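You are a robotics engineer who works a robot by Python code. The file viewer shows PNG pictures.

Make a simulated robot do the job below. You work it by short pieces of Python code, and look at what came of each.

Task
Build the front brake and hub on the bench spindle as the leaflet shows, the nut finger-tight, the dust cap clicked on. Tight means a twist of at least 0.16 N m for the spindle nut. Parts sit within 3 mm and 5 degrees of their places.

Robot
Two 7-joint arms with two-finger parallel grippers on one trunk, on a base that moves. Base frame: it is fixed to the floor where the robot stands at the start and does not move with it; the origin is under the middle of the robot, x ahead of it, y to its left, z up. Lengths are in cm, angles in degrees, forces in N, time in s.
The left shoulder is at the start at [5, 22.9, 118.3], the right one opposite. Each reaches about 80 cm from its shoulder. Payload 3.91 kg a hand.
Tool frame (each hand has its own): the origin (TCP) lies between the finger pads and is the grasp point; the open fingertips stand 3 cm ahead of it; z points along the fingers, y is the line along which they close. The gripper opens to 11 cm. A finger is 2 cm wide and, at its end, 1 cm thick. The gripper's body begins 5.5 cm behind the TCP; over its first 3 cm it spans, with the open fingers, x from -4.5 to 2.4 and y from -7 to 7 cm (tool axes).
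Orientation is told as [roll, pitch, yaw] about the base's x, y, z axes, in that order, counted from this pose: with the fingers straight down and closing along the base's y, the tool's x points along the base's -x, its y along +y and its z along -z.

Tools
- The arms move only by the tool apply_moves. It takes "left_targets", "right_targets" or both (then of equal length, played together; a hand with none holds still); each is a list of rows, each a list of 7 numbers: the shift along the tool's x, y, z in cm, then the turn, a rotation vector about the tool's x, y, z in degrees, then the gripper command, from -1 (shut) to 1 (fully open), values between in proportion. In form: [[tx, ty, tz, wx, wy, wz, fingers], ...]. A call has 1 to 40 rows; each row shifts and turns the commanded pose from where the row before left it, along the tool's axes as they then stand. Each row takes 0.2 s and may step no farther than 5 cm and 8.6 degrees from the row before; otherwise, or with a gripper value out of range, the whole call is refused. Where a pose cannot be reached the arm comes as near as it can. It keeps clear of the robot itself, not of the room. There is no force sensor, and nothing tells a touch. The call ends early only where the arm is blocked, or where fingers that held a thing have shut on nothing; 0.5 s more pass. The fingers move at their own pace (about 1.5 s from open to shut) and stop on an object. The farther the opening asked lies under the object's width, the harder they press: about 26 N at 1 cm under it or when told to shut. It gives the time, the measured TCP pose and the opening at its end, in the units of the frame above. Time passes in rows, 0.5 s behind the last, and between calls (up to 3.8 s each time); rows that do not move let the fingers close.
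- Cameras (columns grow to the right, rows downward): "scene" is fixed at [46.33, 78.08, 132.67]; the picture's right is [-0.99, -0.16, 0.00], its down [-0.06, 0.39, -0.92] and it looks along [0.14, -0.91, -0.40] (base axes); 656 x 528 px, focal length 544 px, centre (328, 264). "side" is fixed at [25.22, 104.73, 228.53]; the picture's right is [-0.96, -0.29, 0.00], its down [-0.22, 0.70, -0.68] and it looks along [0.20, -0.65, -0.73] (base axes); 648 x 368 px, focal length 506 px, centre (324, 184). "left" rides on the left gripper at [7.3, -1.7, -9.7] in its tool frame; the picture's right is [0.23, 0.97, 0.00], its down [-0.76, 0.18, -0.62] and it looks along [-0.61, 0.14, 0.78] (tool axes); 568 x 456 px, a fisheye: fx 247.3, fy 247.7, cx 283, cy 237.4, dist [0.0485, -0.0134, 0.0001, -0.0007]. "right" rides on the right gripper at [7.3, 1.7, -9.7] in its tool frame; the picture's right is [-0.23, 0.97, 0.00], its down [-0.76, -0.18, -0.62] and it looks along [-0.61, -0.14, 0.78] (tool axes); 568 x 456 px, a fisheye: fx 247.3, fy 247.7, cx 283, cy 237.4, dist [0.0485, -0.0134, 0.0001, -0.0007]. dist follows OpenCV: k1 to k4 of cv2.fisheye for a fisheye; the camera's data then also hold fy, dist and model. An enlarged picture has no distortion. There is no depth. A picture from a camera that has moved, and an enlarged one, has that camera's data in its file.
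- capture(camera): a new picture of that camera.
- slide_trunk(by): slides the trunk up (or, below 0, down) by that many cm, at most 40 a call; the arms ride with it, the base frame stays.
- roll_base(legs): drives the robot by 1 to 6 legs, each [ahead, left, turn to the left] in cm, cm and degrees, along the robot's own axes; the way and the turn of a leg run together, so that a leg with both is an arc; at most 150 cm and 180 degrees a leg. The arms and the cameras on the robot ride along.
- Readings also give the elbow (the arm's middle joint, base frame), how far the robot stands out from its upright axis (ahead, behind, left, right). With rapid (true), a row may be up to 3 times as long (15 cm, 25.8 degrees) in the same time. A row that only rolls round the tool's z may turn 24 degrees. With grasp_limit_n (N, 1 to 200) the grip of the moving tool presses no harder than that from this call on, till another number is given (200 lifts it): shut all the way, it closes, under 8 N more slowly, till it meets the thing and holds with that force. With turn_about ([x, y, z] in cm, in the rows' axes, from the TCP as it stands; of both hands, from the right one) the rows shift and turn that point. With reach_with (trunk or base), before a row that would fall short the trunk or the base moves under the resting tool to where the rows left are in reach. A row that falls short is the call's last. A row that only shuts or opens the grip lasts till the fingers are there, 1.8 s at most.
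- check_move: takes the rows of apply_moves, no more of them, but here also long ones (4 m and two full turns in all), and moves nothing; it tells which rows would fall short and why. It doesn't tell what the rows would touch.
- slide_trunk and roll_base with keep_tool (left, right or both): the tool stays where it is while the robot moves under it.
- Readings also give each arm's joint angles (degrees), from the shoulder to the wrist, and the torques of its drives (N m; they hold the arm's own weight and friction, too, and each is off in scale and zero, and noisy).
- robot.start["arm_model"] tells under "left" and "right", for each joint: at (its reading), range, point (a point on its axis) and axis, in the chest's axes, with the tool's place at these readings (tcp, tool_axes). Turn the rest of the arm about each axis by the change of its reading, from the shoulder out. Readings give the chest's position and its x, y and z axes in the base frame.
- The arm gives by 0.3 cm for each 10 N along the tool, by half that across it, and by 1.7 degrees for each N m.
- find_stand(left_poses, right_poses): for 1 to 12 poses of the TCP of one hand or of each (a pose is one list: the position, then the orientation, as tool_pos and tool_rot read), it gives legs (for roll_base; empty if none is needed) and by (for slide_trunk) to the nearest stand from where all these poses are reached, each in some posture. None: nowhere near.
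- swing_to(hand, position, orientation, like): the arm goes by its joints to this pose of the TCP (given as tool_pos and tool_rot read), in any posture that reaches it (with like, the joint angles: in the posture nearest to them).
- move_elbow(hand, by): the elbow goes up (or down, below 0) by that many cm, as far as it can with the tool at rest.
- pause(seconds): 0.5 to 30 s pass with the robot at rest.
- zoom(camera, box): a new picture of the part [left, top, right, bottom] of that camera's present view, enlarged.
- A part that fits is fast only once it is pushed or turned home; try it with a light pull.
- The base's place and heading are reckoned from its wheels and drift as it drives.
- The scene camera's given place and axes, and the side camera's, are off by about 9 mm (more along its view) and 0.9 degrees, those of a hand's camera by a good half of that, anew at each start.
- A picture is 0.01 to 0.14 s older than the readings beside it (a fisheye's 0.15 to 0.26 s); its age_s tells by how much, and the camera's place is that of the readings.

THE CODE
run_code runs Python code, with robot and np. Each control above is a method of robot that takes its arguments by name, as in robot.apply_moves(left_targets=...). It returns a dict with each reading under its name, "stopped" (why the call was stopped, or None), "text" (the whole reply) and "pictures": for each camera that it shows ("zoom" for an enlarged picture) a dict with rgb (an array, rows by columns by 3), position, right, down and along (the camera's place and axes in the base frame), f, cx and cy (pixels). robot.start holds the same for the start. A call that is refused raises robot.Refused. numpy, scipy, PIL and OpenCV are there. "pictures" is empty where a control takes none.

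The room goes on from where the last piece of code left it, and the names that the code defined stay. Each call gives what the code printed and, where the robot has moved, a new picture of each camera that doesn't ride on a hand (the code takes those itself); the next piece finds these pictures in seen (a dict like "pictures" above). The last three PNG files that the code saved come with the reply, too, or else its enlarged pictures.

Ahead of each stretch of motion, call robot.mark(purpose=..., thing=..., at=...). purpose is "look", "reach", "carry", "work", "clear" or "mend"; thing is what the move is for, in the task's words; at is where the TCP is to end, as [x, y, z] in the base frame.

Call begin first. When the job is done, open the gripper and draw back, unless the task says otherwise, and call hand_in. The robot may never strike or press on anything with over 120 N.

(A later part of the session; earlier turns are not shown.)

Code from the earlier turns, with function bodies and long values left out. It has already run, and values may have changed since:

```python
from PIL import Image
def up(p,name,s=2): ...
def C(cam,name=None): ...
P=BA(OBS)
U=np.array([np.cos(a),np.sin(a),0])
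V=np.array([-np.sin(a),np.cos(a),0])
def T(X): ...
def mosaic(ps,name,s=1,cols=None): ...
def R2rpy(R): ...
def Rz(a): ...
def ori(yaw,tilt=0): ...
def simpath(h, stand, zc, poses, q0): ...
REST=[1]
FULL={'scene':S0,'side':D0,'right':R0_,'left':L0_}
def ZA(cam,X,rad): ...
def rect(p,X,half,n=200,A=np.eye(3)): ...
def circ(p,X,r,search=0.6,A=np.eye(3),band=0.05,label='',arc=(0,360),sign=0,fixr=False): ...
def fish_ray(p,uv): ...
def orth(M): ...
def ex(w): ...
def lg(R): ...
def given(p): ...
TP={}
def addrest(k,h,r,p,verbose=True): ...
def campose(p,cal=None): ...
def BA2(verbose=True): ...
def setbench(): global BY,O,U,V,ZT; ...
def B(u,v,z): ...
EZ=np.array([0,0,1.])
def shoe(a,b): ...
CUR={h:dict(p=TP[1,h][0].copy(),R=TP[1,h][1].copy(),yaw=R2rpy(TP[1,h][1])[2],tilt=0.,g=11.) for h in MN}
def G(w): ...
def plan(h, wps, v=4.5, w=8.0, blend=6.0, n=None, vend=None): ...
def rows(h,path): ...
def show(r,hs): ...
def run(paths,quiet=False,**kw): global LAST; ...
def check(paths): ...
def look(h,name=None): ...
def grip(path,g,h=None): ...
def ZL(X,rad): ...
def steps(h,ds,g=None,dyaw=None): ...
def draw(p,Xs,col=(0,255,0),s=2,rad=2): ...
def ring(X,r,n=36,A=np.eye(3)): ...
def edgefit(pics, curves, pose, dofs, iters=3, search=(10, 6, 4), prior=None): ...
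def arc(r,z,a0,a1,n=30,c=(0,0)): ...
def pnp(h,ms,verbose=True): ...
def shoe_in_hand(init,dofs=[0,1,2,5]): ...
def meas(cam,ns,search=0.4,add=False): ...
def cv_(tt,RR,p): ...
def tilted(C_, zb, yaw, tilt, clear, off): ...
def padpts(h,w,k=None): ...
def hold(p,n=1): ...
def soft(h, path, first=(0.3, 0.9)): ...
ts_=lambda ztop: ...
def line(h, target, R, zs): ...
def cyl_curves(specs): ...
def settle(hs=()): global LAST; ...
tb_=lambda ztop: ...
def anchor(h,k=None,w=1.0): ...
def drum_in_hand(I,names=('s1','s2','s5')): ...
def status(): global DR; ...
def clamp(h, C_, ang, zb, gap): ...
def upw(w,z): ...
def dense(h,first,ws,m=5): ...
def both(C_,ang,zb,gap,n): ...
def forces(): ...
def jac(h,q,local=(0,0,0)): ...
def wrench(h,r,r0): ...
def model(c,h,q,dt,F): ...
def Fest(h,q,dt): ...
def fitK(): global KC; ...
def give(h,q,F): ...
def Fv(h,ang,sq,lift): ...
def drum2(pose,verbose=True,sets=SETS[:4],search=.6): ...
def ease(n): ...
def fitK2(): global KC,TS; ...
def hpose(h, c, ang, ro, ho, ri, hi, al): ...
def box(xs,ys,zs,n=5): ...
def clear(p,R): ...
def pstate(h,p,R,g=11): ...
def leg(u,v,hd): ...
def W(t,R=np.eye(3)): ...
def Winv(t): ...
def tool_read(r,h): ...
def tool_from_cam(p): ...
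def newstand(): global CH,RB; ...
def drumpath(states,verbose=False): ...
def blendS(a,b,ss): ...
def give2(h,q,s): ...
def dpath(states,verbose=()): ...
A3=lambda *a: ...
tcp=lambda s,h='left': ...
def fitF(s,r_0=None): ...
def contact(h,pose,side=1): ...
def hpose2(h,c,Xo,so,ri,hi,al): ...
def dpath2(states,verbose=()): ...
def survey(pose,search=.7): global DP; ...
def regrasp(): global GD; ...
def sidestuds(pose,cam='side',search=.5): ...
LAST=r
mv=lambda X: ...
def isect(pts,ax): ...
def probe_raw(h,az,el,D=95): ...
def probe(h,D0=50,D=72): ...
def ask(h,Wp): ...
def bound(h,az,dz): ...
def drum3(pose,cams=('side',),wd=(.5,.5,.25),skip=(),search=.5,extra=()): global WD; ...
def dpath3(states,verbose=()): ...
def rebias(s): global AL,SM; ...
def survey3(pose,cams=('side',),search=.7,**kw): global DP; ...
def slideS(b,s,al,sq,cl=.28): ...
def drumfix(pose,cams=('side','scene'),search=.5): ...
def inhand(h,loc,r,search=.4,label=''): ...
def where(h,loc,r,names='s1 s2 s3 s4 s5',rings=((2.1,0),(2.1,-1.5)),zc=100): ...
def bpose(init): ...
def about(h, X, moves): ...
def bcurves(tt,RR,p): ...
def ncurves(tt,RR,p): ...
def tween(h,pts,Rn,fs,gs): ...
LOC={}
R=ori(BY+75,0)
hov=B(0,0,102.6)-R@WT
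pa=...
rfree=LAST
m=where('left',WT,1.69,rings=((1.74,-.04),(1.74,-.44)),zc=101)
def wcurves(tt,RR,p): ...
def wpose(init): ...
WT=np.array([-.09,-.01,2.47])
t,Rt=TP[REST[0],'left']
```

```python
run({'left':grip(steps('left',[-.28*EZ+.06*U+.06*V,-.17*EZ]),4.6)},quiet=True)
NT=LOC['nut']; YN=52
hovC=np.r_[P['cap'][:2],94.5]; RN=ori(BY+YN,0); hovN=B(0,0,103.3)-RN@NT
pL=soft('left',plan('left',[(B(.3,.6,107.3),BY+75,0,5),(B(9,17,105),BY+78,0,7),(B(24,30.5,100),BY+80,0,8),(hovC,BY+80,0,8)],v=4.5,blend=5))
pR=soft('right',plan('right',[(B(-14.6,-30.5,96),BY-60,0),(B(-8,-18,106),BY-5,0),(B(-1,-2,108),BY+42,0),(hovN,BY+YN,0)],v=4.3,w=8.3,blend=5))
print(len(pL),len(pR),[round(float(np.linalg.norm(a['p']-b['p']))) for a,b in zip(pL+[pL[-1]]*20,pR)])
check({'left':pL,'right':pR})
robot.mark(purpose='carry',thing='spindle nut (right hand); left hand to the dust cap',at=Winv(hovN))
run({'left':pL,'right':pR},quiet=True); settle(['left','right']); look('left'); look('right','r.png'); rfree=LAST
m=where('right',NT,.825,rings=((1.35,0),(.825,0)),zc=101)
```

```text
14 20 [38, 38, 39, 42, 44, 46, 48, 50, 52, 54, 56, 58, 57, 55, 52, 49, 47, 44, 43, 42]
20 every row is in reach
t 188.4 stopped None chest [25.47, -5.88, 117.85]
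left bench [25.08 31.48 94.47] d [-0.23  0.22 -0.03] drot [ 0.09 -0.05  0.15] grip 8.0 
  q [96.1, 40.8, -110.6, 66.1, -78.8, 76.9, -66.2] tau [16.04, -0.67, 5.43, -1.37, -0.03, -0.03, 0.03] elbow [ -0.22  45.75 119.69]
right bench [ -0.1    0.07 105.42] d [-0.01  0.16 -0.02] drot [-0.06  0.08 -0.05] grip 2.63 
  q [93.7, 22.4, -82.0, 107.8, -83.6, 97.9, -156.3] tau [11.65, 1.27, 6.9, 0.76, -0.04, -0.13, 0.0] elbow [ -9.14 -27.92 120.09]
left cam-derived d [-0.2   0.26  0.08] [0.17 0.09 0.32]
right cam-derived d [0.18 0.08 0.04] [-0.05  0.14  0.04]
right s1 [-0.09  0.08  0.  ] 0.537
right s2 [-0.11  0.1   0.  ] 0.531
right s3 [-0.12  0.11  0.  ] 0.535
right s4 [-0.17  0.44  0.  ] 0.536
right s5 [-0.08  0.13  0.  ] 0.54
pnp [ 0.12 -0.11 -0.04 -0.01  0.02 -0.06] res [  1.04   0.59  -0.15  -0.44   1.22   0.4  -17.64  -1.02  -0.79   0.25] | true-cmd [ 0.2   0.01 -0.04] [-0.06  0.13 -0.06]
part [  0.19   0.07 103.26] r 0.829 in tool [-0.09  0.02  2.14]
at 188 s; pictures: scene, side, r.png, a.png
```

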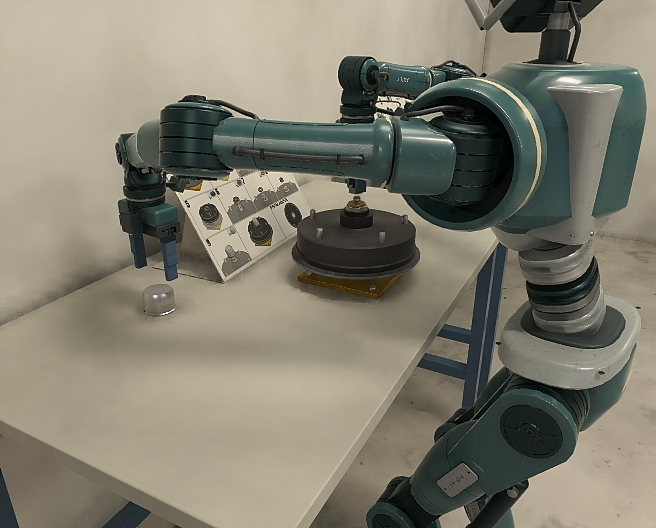

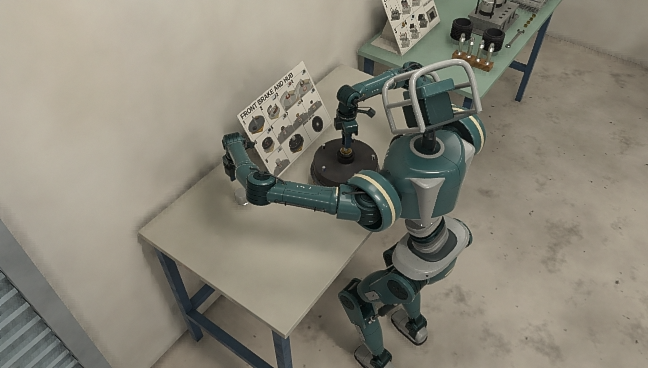

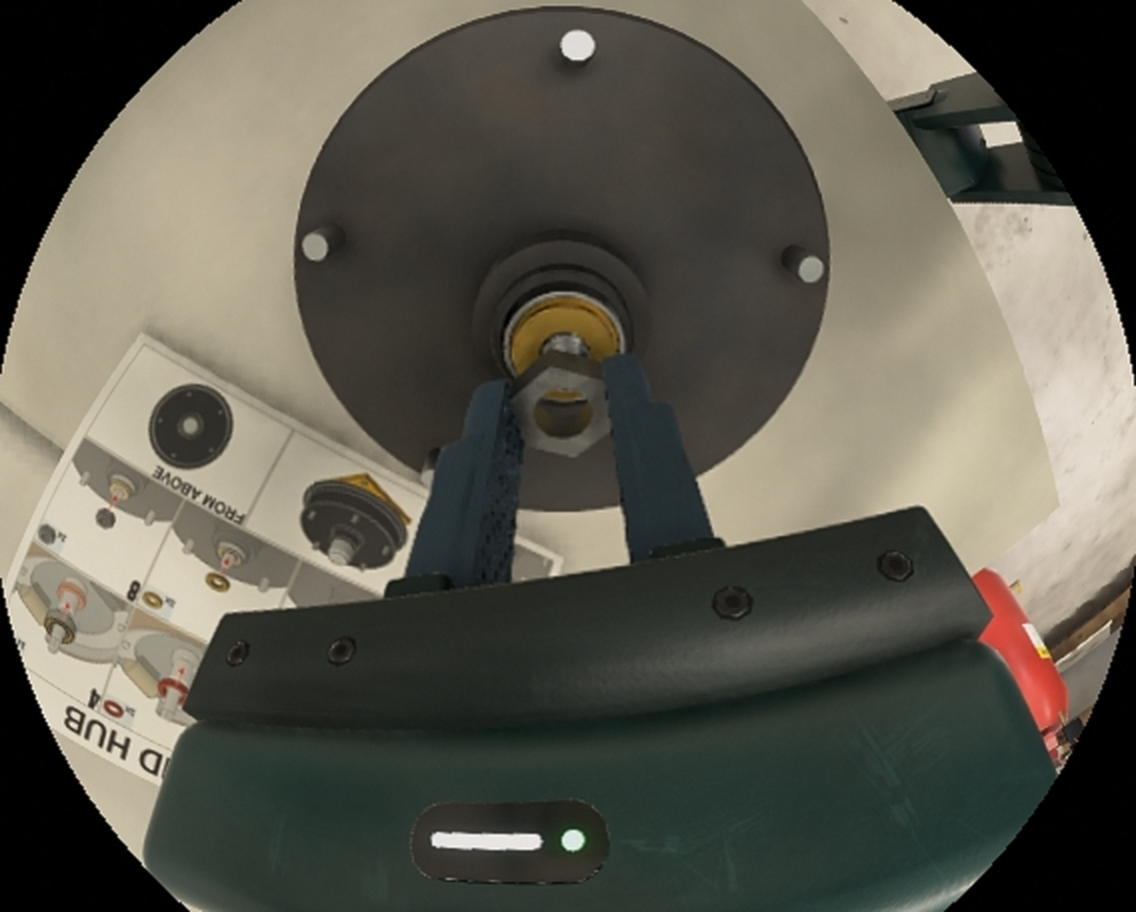

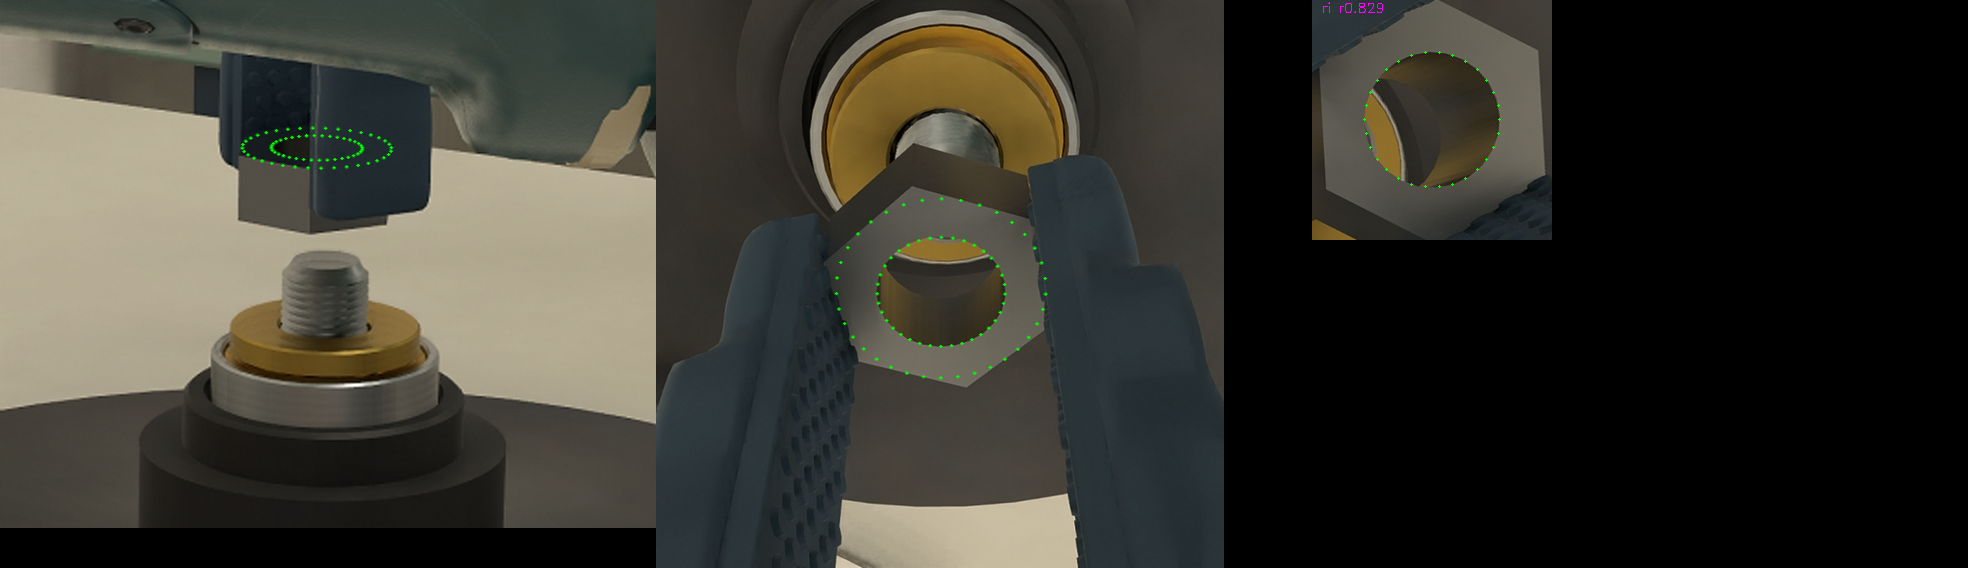

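```python
robot.mark(purpose='carry',thing='spindle nut',at=Winv(B(0,0,104.3)))
run({'right':steps('right',[-.15*U-.04*V-.3*EZ,-.06*U-.4*EZ,-.25*EZ])},quiet=True); settle(['right']); look('right')
def nutlook(names='s1 s2 s3 s4 s5',loc=None):
    ms=[m for m in meas('right',names,.35)]
    dd=np.array([m['X']-P[m['n']] for m in ms]); ms=[m for m,d in zip(ms,dd) if np.linalg.norm(d-np.median(dd,0))<.16]
    pnp('right',ms); t,Rt=TP[REST[0],'right']
    m=inhand('right',NT if loc is None else loc,.828); print('nut',T(m['X']),'r %.3f'%m['r'],'in tool',Rt.T@(m['X']-t),'force',Rz(-BY)@wrench('right',LAST,rfree),'q7 torque',LAST['right_joint torques'][6])
    FULL['scene']=C('scene'); qs=[ZA('scene',B(0,0,101),4.5),ZA('right',m['X'],3.5)]
    hexa=np.array([m['X']+Rt@[1.56*np.cos(a),1.56*np.sin(a),z] for a in np.radians(np.arange(0,360,60)) for z in (0,1.18)])
    for q in qs: draw(q,hexa,s=1,rad=1)
    mosaic([q['_v'] for q in qs]+[m['vis']],'a.png'); return m
m=nutlook('s1 s2 s3')
```

```text
t 189.9 stopped None chest [25.47, -5.88, 117.85]
right bench [ -0.28   0.02 104.52] d [0.02 0.15 0.03] drot [-0.06  0.08 -0.05] grip 2.63 
  q [92.9, 22.8, -82.6, 108.7, -84.5, 97.2, -155.8] tau [11.82, 1.19, 6.8, 0.79, -0.05, -0.14, 0.0] elbow [ -8.96 -28.28 119.7 ]
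right cam-derived d [0.15 0.2  0.14] [ 0.06  0.15 -0.03]
right s1 [-0.06  0.16  0.  ] 0.535
right s2 [-0.06  0.16  0.  ] 0.529
right s3 [-0.07  0.14  0.  ] 0.533
pnp [ 0.06 -0.15  0.02  0.    0.   -0.02] res [ 0.2  -0.32 -0.52 -0.26 -0.03  0.63] | true-cmd [0.14 0.02 0.1 ] [ 0.    0.12 -0.06]
nut [ -0.08   0.02 102.45] r 0.828 in tool [-0.09  0.02  2.14] force [ 0.03  0.01 -0.06] q7 torque 0.0
at 190 s; pictures: scene, side, a.png
```

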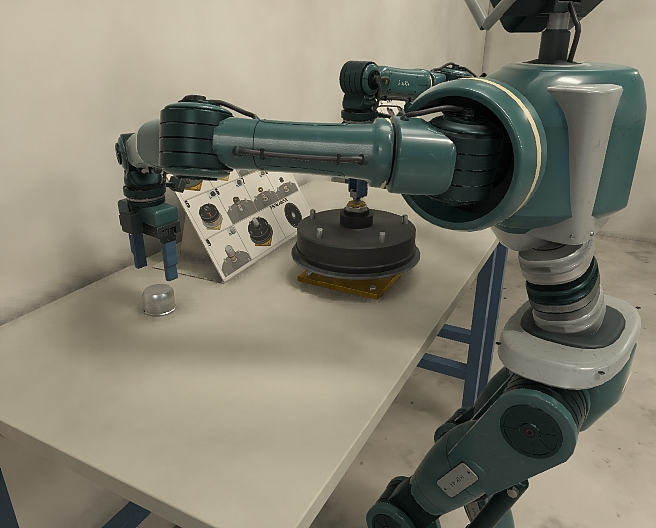

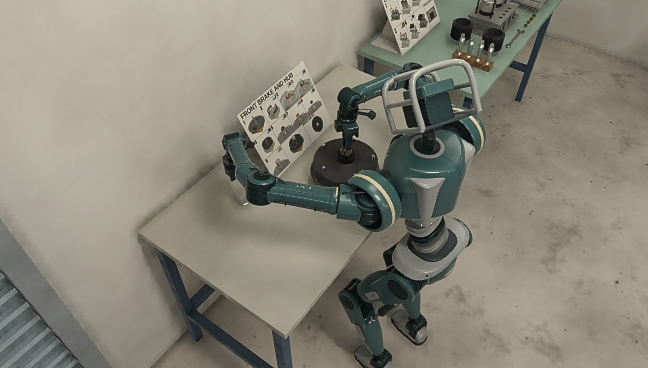

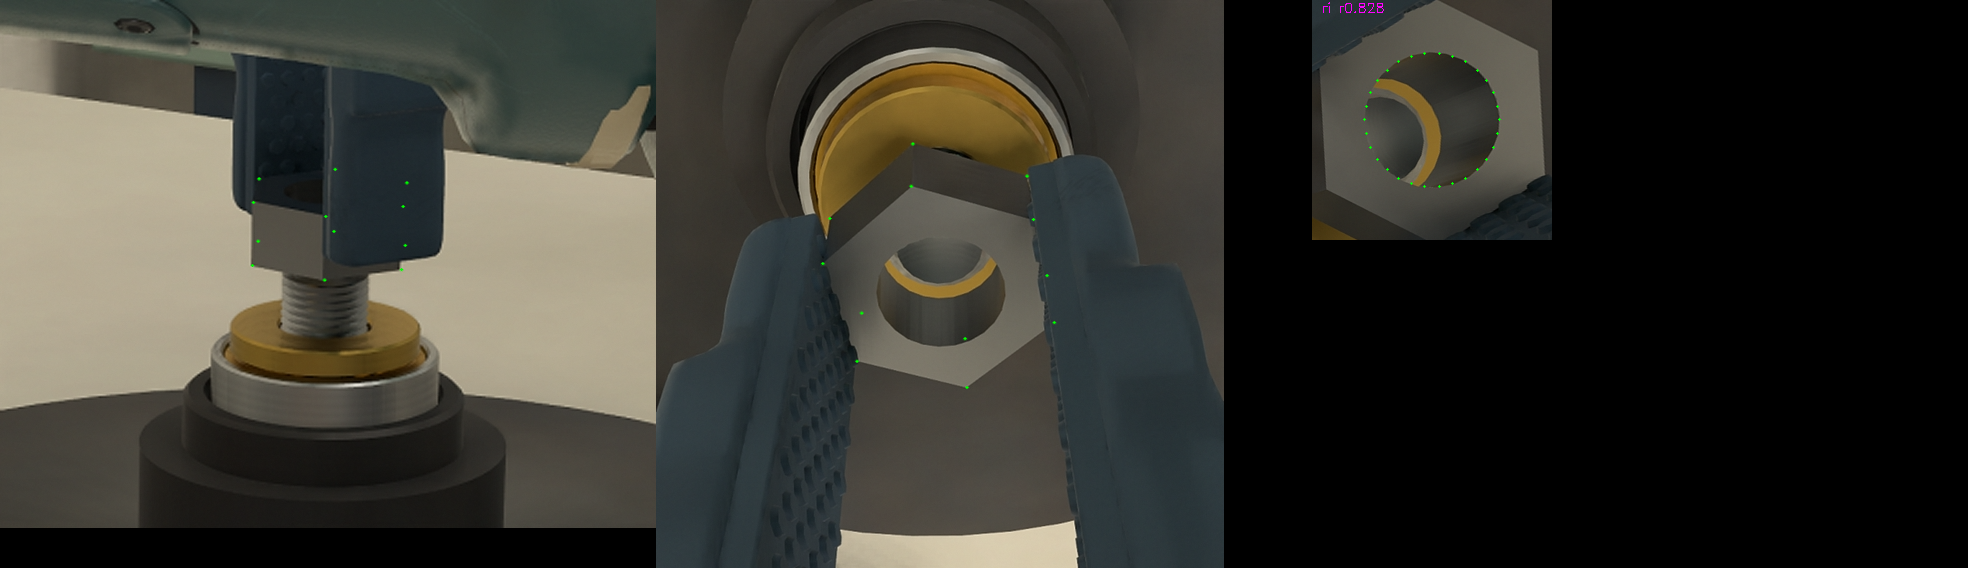

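```python
run({'right':steps('right',[.03*U-.25*EZ,-.25*EZ,-.2*EZ])},quiet=True); settle(['right']); look('right')
m=nutlook('s1 s2 s3')
```

```text
t 191.1 stopped None chest [25.46, -5.87, 117.85]
right bench [ -0.19  -0.05 103.93] d [0.05 0.06 0.14] drot [ 0.    0.   -0.05] grip 2.63 
  q [92.2, 22.9, -83.1, 108.9, -85.4, 96.6, -155.9] tau [10.72, 1.07, 5.9, 0.86, -0.08, 0.0, 0.01] elbow [ -9.19 -28.14 119.34]
right cam-derived d [0.07 0.14 0.22] [ 0.04  0.03 -0.06]
right s1 [-0.08  0.07  0.  ] 0.536
right s2 [-0.09  0.08  0.  ] 0.531
right s3 [-0.1   0.08  0.  ] 0.533
pnp [ 0.09 -0.08 -0.01  0.01 -0.   -0.01] res [ 0.34 -0.35 -0.66 -0.16  0.04  0.59] | true-cmd [0.15 0.02 0.17] [ 0.03  0.02 -0.07]
nut [ -0.05   0.03 101.82] r 0.828 in tool [-0.09  0.02  2.14] force [-0.17 -0.31 -3.03] q7 torque 0.01
at 191 s; pictures: scene, side, a.png
```

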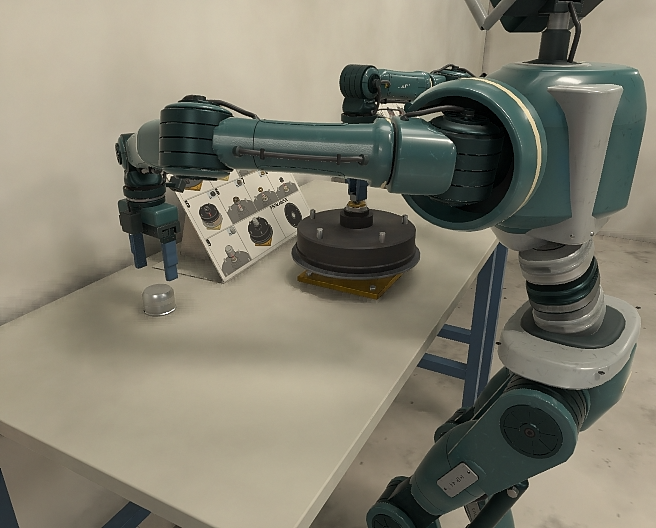

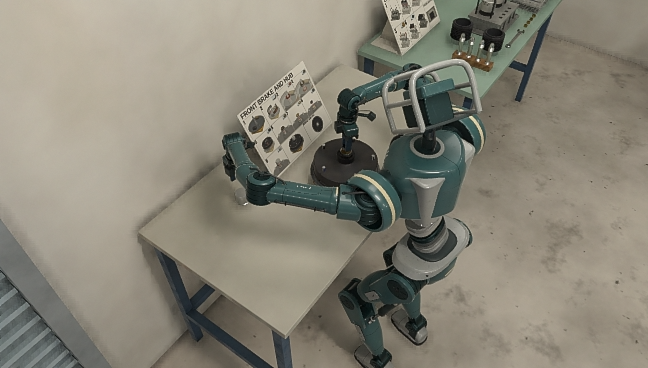

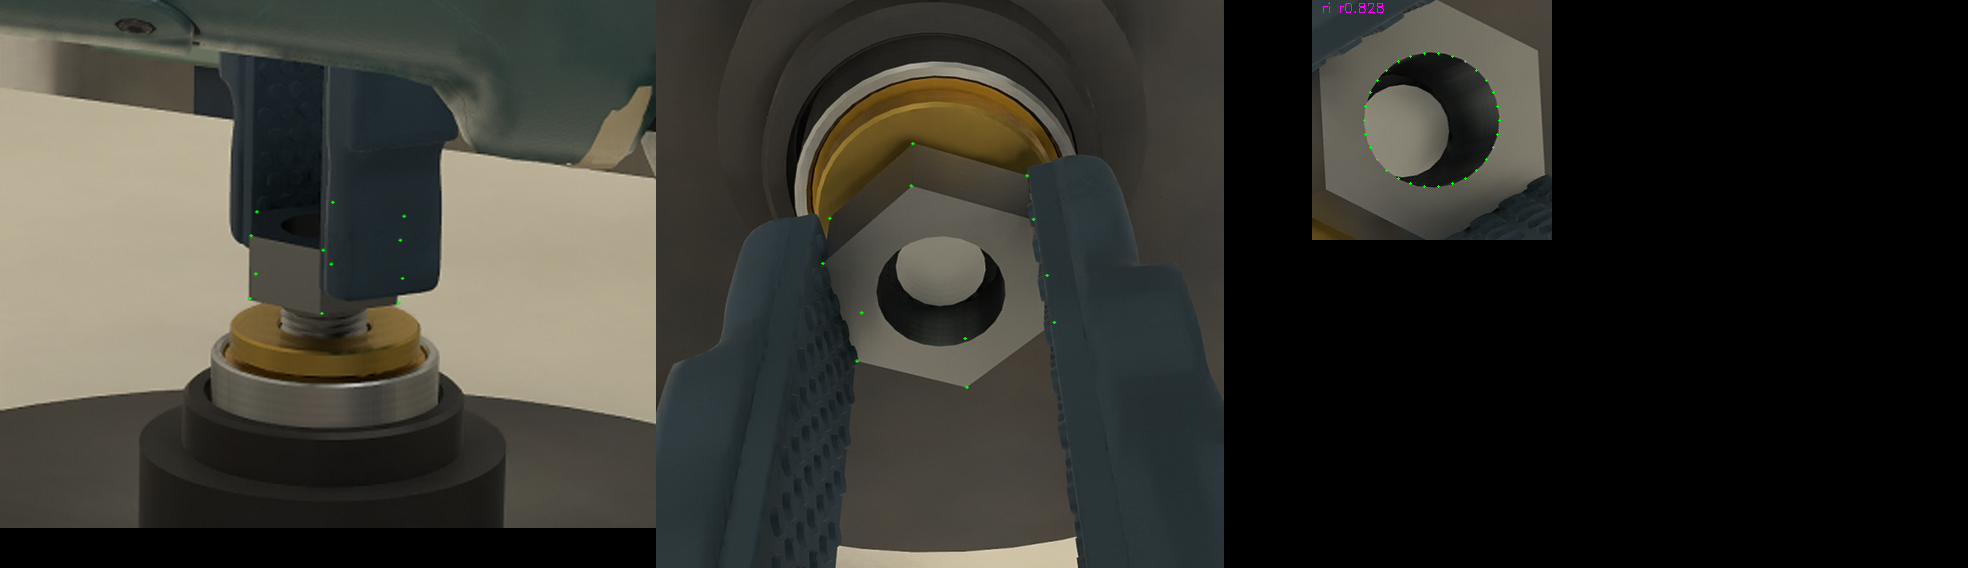

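```python
def turn(h,angs,dz=0,g=None,ecc=np.zeros(3)):
    # clockwise (seen from above) rolls about the tool's z, through the point ecc of the tool frame
    c=dict(CUR[h]); out=[]; tot=sum(angs)
    for a in angs:
        Rn=c['R']@ex([0,0,a]); c=dict(c,p=c['p']+c['R']@ecc-Rn@ecc+c['R'][:,2]*dz*a/tot,R=Rn,yaw=c['yaw']-a)
        if g is not None: c['g']=g
        out.append(c)
    return out
robot.mark(purpose='work',thing='spindle nut (screw on)',at=Winv(B(0,0,103.2)))
save=dict(CUR['right']); p0=steps('right',[-.12*EZ]); CUR['right']=p0[-1]
pA=p0+turn('right',[14,23.5,23.5,23.5,23.5,12],dz=.06,ecc=np.array([-.07,.01,0])); pB=p0+turn('right',[14,23.5,23.5,23.5,23.5,12]); CUR['right']=save
try: run({'right':pA},quiet=True); HELIX=True
except robot.Refused as e:
    print('refused',e); HELIX=False; run({'right':pB},quiet=True)
TURN=120
settle(['right']); look('right','r.png'); m=nutlook()
```

```text
t 193.4 stopped None chest [25.51, -5.86, 117.83]
right bench [ -0.13   0.22 103.94] d [0.16 0.19 0.33] drot [ 0.02 -0.3   0.35] grip 2.63 
  q [95.2, 22.8, -86.3, 109.0, -83.7, 93.7, -36.2] tau [9.47, 1.47, 4.68, 1.86, 0.79, 0.58, 0.03] elbow [ -9.5  -28.28 120.57]
right cam-derived d [0.04 0.28 0.26] [ 0.01 -0.18  0.45]
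right s1 [-0.02  0.15  0.  ] 0.532
right s2 [-0.03  0.16  0.  ] 0.531
right s3 [-0.04  0.16  0.  ] 0.529
right s4 [-0.06  0.17  0.  ] 0.531
right s5 [-0.04  0.18  0.  ] 0.531
pnp [ 0.04 -0.16  0.01  0.01 -0.01 -0.04] res [-0.38 -0.53  0.05  0.08 -0.16  0.2   0.94  0.17 -0.2   0.23] | true-cmd [0.14 0.07 0.3 ] [ 0.03 -0.25  0.36]
nut [ -0.04   0.04 101.77] r 0.828 in tool [-0.09  0.03  2.14] force [-4.4  -2.22 -4.67] q7 torque 0.03
at 193 s; pictures: scene, side, r.png, a.png
```

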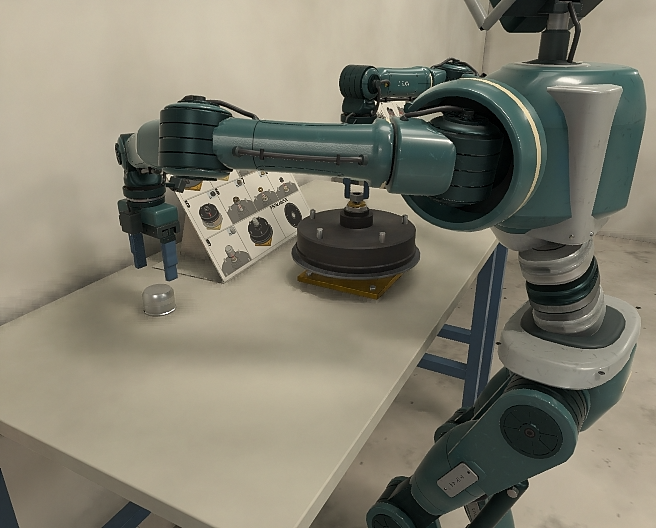

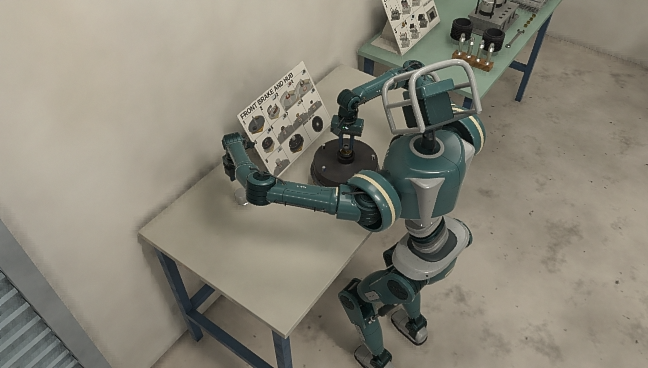

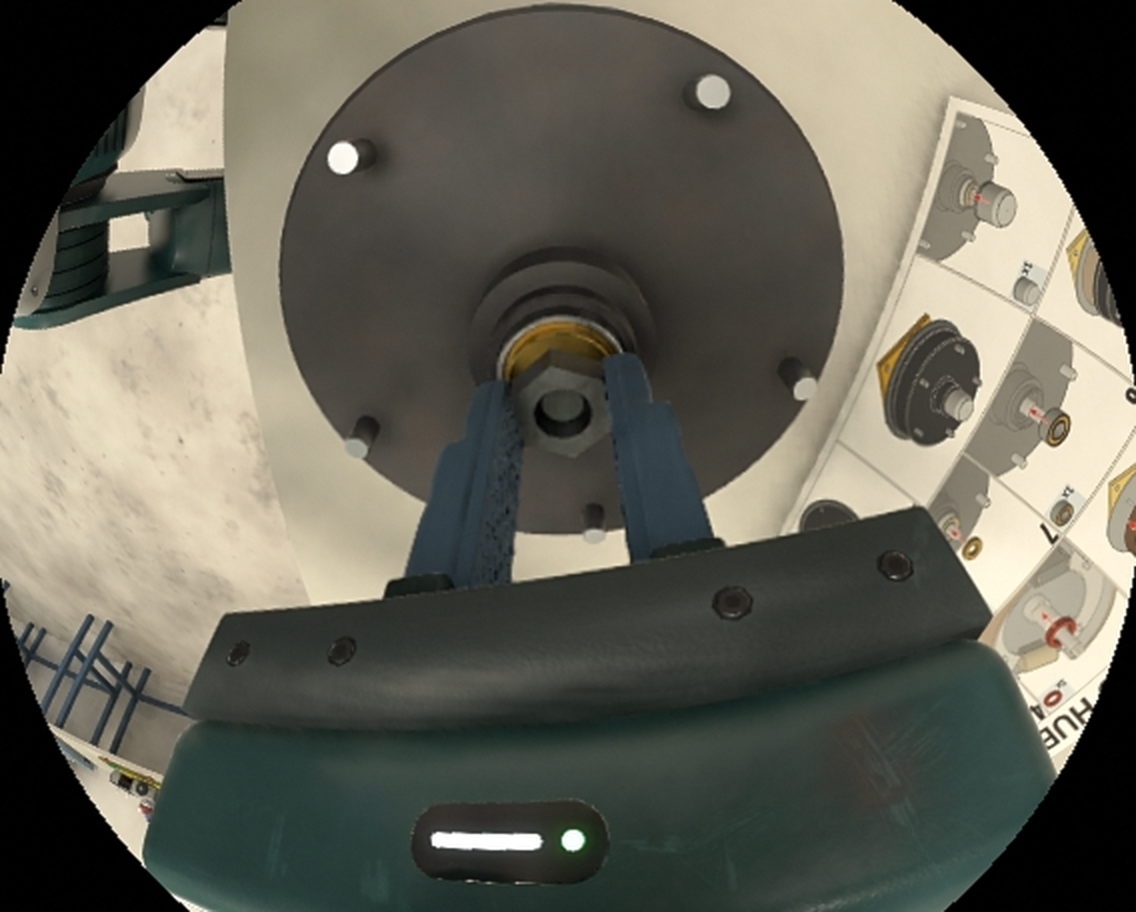

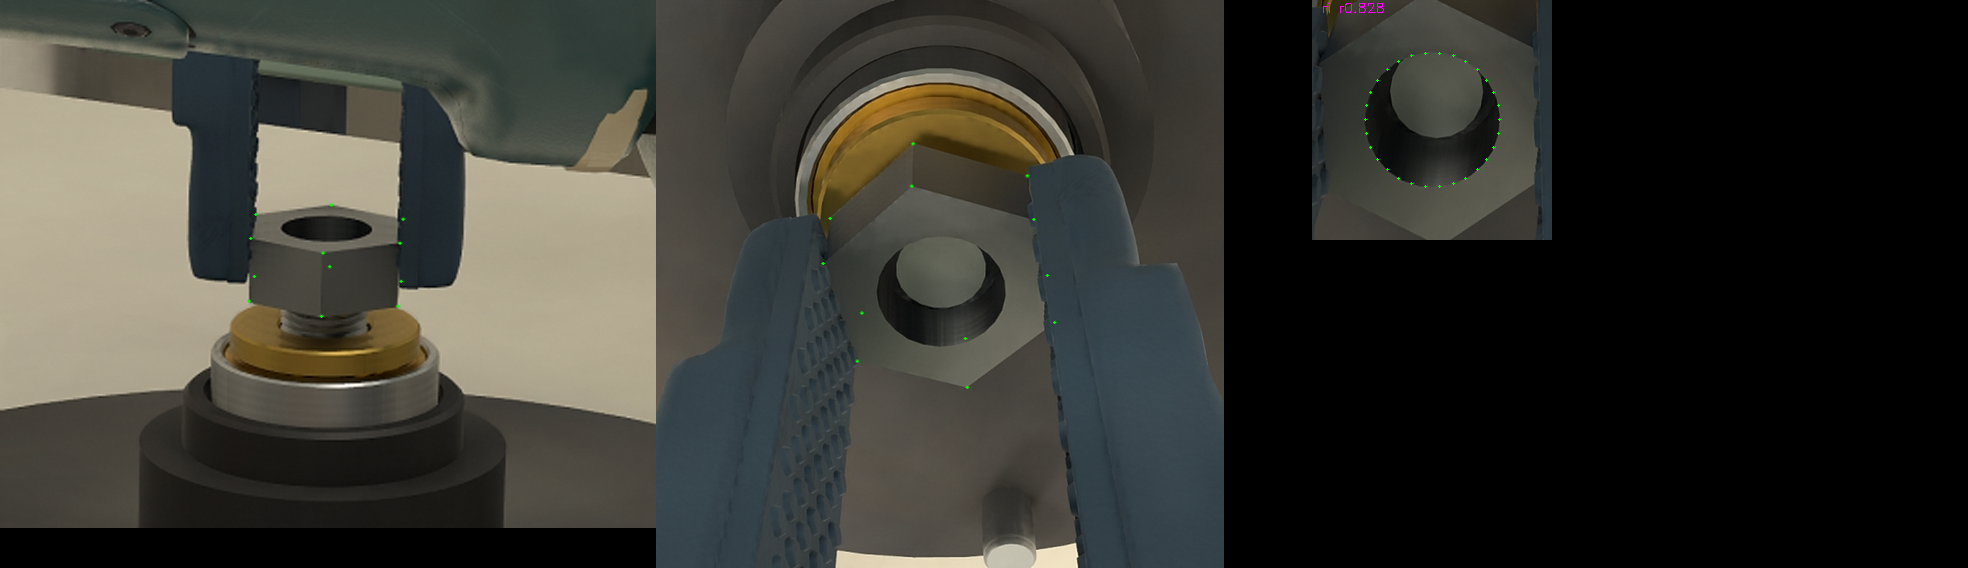

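```python
ECC=np.array([-.07,.01,0])
def prof(tot):
    n=int(np.ceil((abs(tot)+20)/23.8)); w=np.r_[.6,np.ones(n-2),.55]; return list(w/w.sum()*tot)
pa=turn('right',prof(198),dz=.06,ecc=ECC); print(np.round(prof(198),1),np.round(prof(300),1))
for i,c in enumerate(pa): c['p']=c['p']+(.05*U+.04*V)*min(1,(i+1)/4)
check({'right':pa}); run({'right':pa},quiet=True); TURN+=198
settle(['right']); look('right'); m=nutlook()
```

```text
[13.  21.6 21.6 21.6 21.6 21.6 21.6 21.6 21.6 11.9] [13.7 22.8 22.8 22.8 22.8 22.8 22.8 22.8 22.8 22.8 22.8 22.8 22.8 12.5]
10 every row is in reach
t 196.2 stopped None chest [25.44, -5.8, 117.9]
right bench [ -0.11  -0.09 103.85] d [0.01 0.01 0.3 ] drot [-0.15 -0.17  0.25] grip 2.63 
  q [103.0, 23.0, -94.9, 108.9, -78.8, 86.4, 160.4] tau [9.15, 0.4, 4.98, 0.64, 0.1, -0.52, 0.0] elbow [-10.26 -28.24 124.42]
right cam-derived d [ 0.09 -0.05  0.42] [-0.15 -0.15  0.15]
right s1 [-0.03 -0.07  0.  ] 0.549
right s2 [-0.1 -0.   0. ] 0.534
right s3 [-0.07  0.05  0.  ] 0.535
right s4 [-0.03  0.03  0.  ] 0.546
right s5 [0.01 0.   0.  ] 0.536
pnp [ 0.06  0.02 -0.09  0.04 -0.01 -0.01] res [ 0.98  1.21 -0.27 -0.68  0.19 -0.08 -0.3   0.63 -0.53 -0.76] | true-cmd [0.11 0.   0.27] [-0.11 -0.17  0.19]
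nut [ -0.04   0.03 101.68] r 0.829 in tool [-0.09  0.02  2.14] force [ 0.41  1.55 -7.55] q7 torque 0.0
at 196 s; pictures: scene, side, a.png
```

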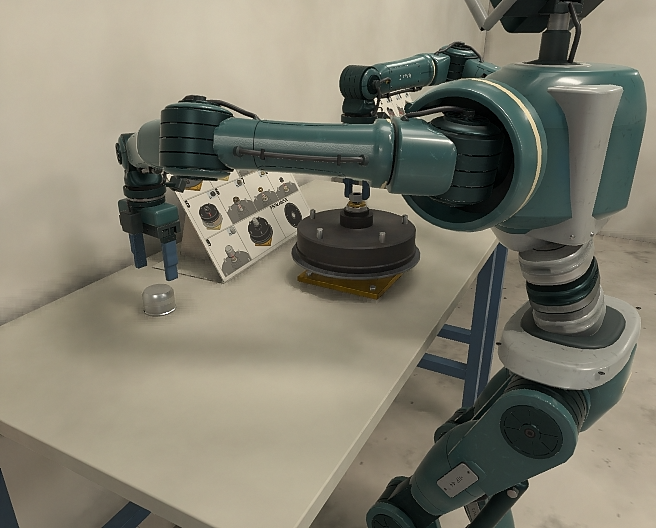

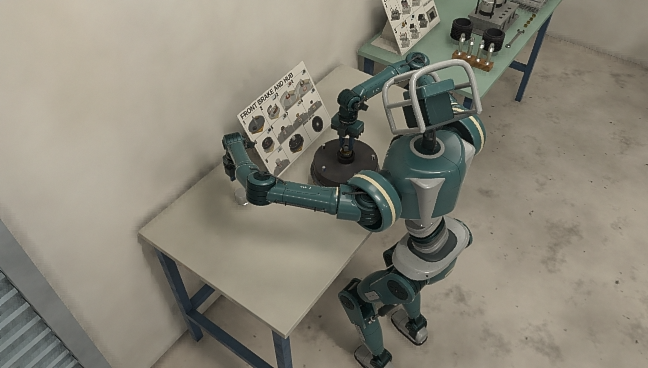

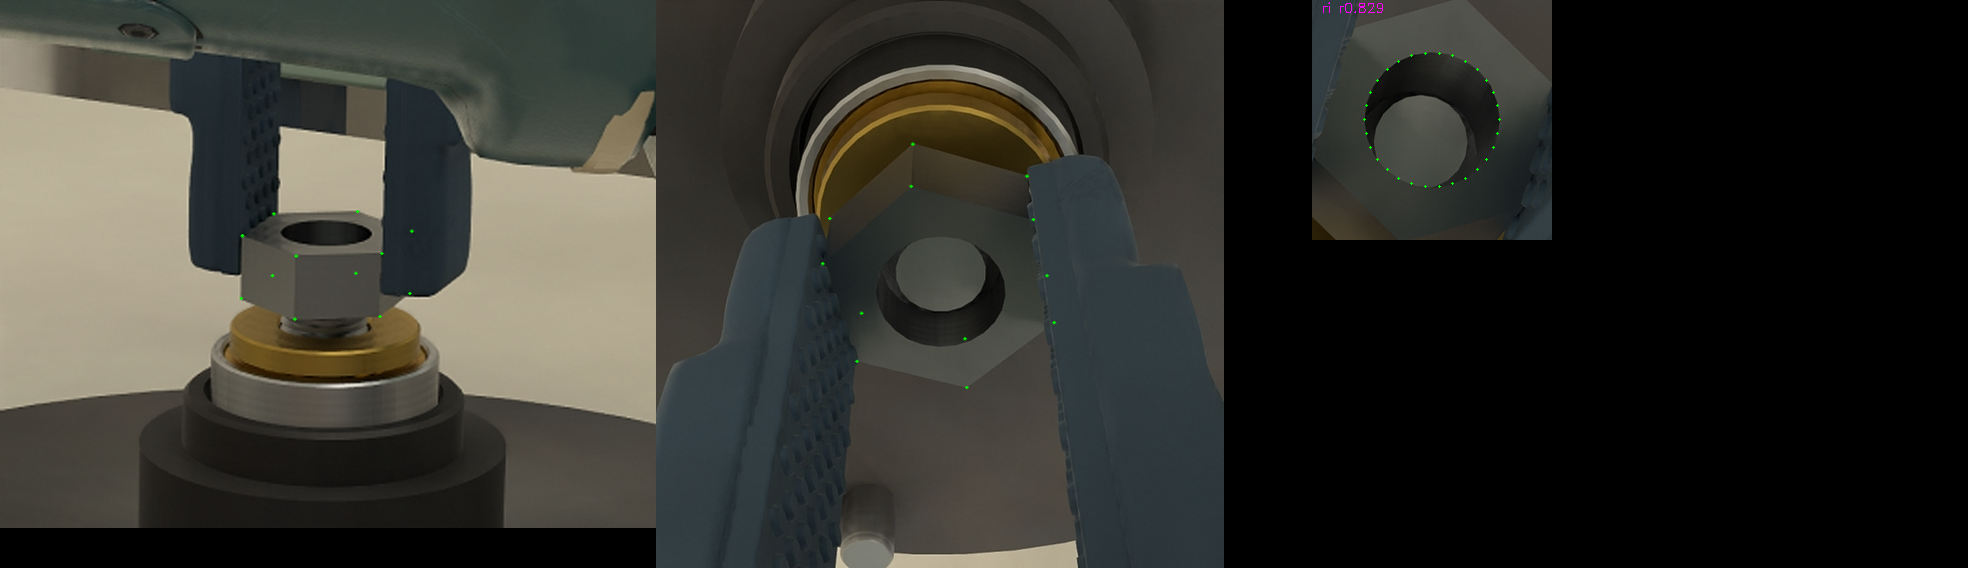

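```python
def regrip(back=300,dxy=np.zeros(3),up_=0.):
    save=dict(CUR['right']); a=grip([],4.0,'right'); CUR['right']=a[-1]
    b=turn('right',prof(-back))
    for i,c in enumerate(b): c['p']=c['p']+(dxy+up_*EZ)*min(1,(i+1)/5)
    CUR['right']=save; return grip(a+b,1.4)
def stroke(ang=300,extra=0.): return turn('right',prof(ang),dz=.15*ang/360+extra)
dxy=(B(-.04,.035,0)-[.13,.01,0]-CUR['right']['p'])*[1,1,0]; print(dxy)
robot.mark(purpose='work',thing='spindle nut (screw on)',at=Winv(B(0,0,103.2)))
run({'right':regrip(300,dxy,.12)}); look('right'); m=nutlook(loc=np.array([0,0,2.1])); up(np.array(Image.open('a.png')),'b.png',1)
run({'right':stroke()},quiet=True); TURN+=300
settle(['right']); look('right'); m=nutlook(loc=np.array([0,0,2.1]))
```

```text
[-0.01  0.09 -0.  ]
t 200.6 stopped None chest [25.51, -5.8, 117.77]
right bench [ -0.26   0.09 103.72] d [-0.06  0.13  0.05] drot [-0.1  -0.03  0.05] grip 2.63 
  q [92.3, 22.6, -83.3, 108.9, -85.5, 96.6, -137.7] tau [11.23, 0.1, 6.97, 1.45, 0.37, -0.52, 0.0] elbow [ -9.2  -28.13 118.96]
right cam-derived d [0.06 0.08 0.01] [-0.09  0.04  0.04]
right s1 [-0.09  0.09  0.  ] 0.534
right s2 [-0.11  0.1   0.  ] 0.531
right s3 [-0.13  0.12  0.  ] 0.535
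right s4 [-0.12  0.13  0.  ] 0.532
right s5 [0.11 0.34 0.  ] 0.545
pnp [ 0.12 -0.12 -0.02  0.02 -0.01 -0.06] res [ 0.4  -0.57 -0.33 -0.32 -0.18  0.47 -0.27  0.62] | true-cmd [ 0.11 -0.02  0.  ] [-0.07 -0.01 -0.02]
nut [  0.02   0.05 101.58] r 0.835 in tool [-0.08  0.    2.1 ] force [-1.55  2.35 -0.46] q7 torque 0.0
t 204.3 stopped None chest [25.4, -5.92, 117.98]
right bench [ -0.11   0.02 103.49] d [ 0.06  0.02 -0.06] drot [ 0.    0.   -0.35] grip 2.61 
  q [102.7, 22.9, -95.1, 109.0, -79.1, 86.2, 161.2] tau [10.71, -0.2, 6.92, 1.23, 0.88, -0.36, 0.03] elbow [-10.09 -28.37 124.08]
right cam-derived d [-0.    0.01  0.01] [-0.13 -0.08 -0.24]
right s1 [-0.12  0.02  0.  ] 0.548
right s2 [-0.11  0.02  0.  ] 0.53
right s3 [-0.13  0.01  0.  ] 0.533
right s4 [-0.17 -0.    0.  ] 0.541
right s5 [-0.15  0.05  0.  ] 0.531
pnp [ 0.12 -0.03  0.02  0.02 -0.02 -0.05] res [ 1.03  1.17  0.21 -0.39  0.09 -0.3  -0.46  0.71 -0.99 -0.68] | true-cmd [ 0.15 -0.02 -0.  ] [-0.04 -0.06 -0.34]
nut [ -0.02   0.1  101.45] r 0.828 in tool [-0.09  0.01  2.1 ] force [-3.19  2.36 -0.83] q7 torque 0.03
at 204 s; pictures: scene, side, b.png, a.png
```

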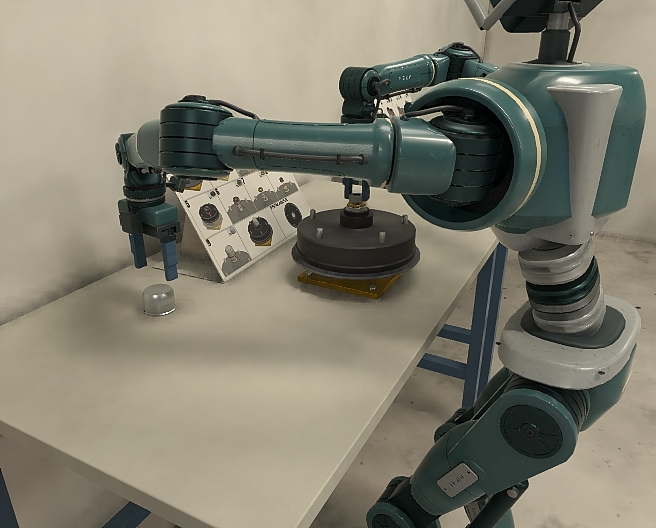

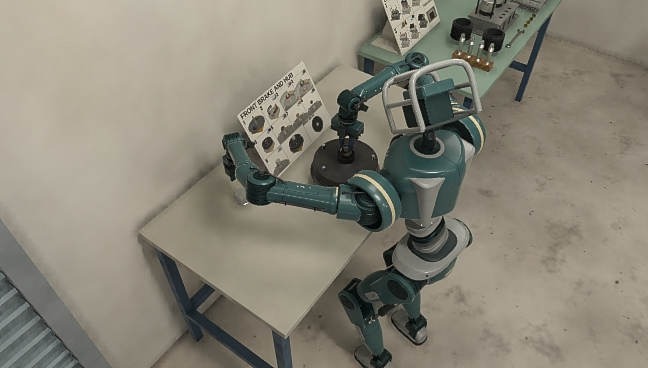

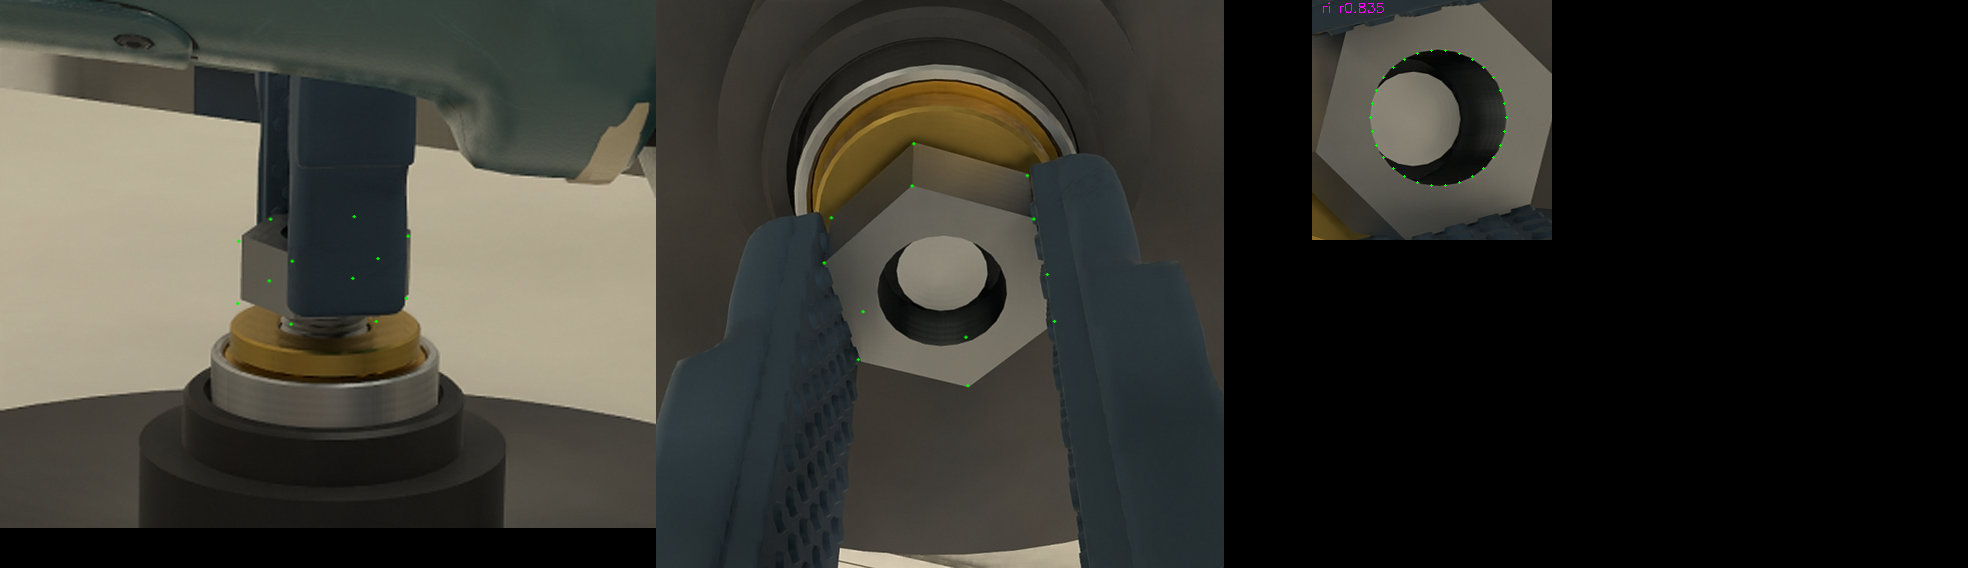

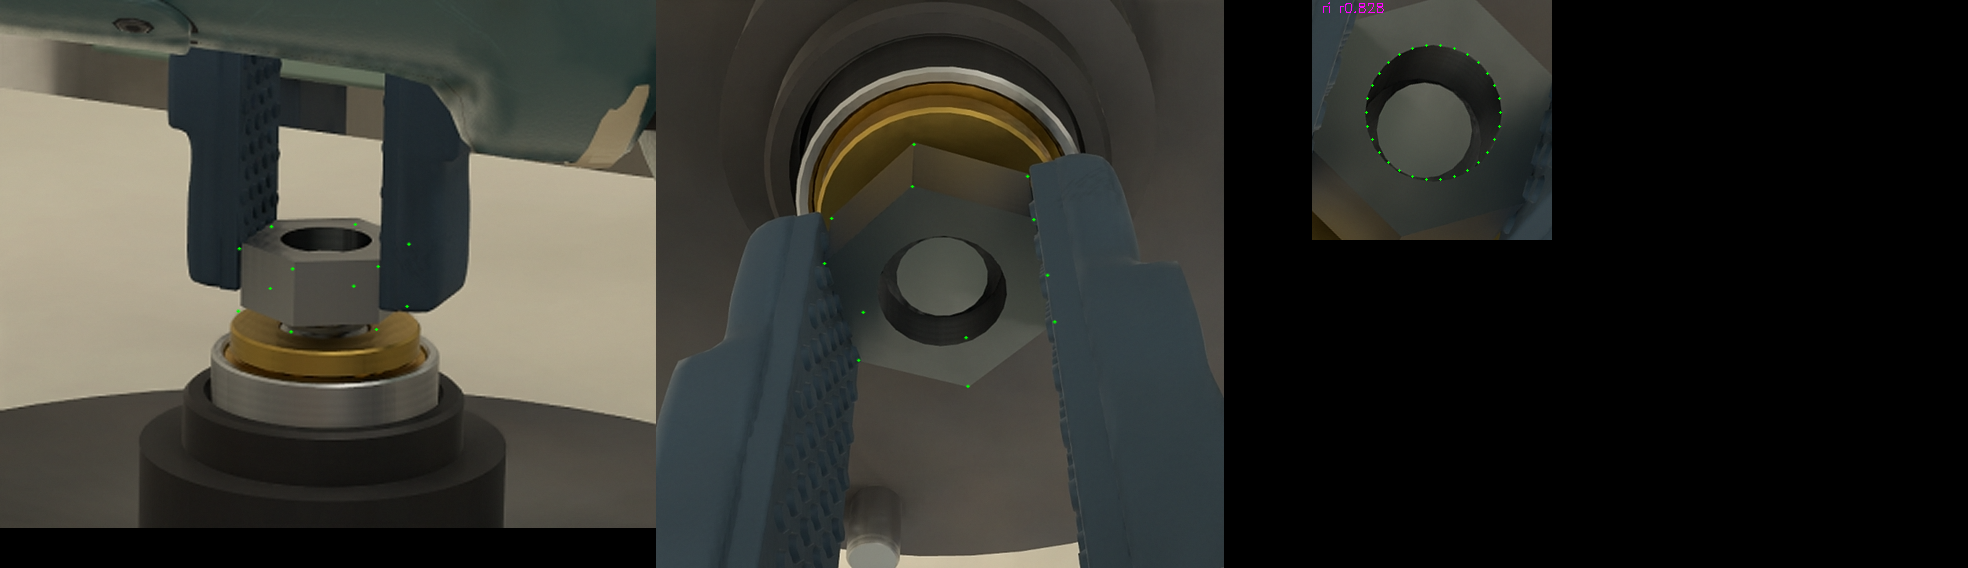

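```python
robot.mark(purpose='work',thing='spindle nut (screw on)',at=Winv(B(0,0,103.2)))
def cycle(back=300,ang=300,dxy=np.zeros(3),up_=0.):
    save=dict(CUR['right']); a=regrip(back,dxy,up_); CUR['right']=a[-1]; b=stroke(ang); CUR['right']=save; return a+b
for k in range(2):
    run({'right':cycle(dxy=(.03*U-.04*V)*(k==0),up_=.08*(k==0))}); TURN+=300
    if LAST['right_joint torques'][6]>.12: break
settle(['right']); look('right'); NT=np.array([0,0,2.07]); m=nutlook(); print(TURN)
```

```text
t 211.8 stopped None chest [25.41, -5.9, 117.96]
right bench [ -0.14  -0.   103.46] d [ 0.01  0.05 -0.04] drot [ 0.    0.   -0.35] grip 2.61 
  q [102.7, 23.0, -95.3, 109.1, -79.1, 86.0, 161.2] tau [11.22, -0.21, 6.82, 0.86, 0.77, -0.39, 0.05] elbow [ -9.97 -28.26 124.14]
t 219.2 stopped None chest [25.49, -5.91, 117.81]
right bench [ -0.18  -0.07 103.33] d [-0.05  0.   -0.05] drot [-0.12 -0.07 -0.05] grip 2.61 
  q [102.2, 22.9, -94.7, 109.1, -79.5, 86.5, 161.1] tau [10.93, 0.25, 6.49, 2.03, 0.82, -0.59, 0.04] elbow [ -9.79 -28.21 123.87]
t 219.7 stopped None chest [25.48, -5.9, 117.81]
right bench [ -0.18  -0.07 103.33] d [-0.05  0.   -0.05] drot [-0.12 -0.07 -0.15] grip 2.61 
  q [102.2, 22.9, -94.7, 109.1, -79.5, 86.5, 161.2] tau [10.5, -0.2, 6.81, 1.8, 0.92, -0.48, -0.01] elbow [ -9.79 -28.21 123.87]
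right cam-derived d [ 0.13  0.08 -0.  ] [-0.07 -0.05 -0.21]
right s1 [-0.07  0.    0.  ] 0.55
right s2 [-0.09  0.03  0.  ] 0.531
right s3 [-0.09  0.03  0.  ] 0.532
right s4 [-0.09  0.03  0.  ] 0.539
right s5 [-0.07  0.05  0.  ] 0.533
pnp [ 0.08 -0.03 -0.02  0.03 -0.01 -0.03] res [ 0.85  1.31  0.07 -0.52  0.21 -0.08 -0.43  0.43 -0.78 -0.72] | true-cmd [ 0.12  0.01 -0.04] [-0.07 -0.07 -0.21]
nut [ -0.03   0.05 101.27] r 0.830 in tool [-0.06  0.01  2.07] force [-3.56  2.66 -1.34] q7 torque -0.01
1218
at 220 s; pictures: scene, side, a.png
```

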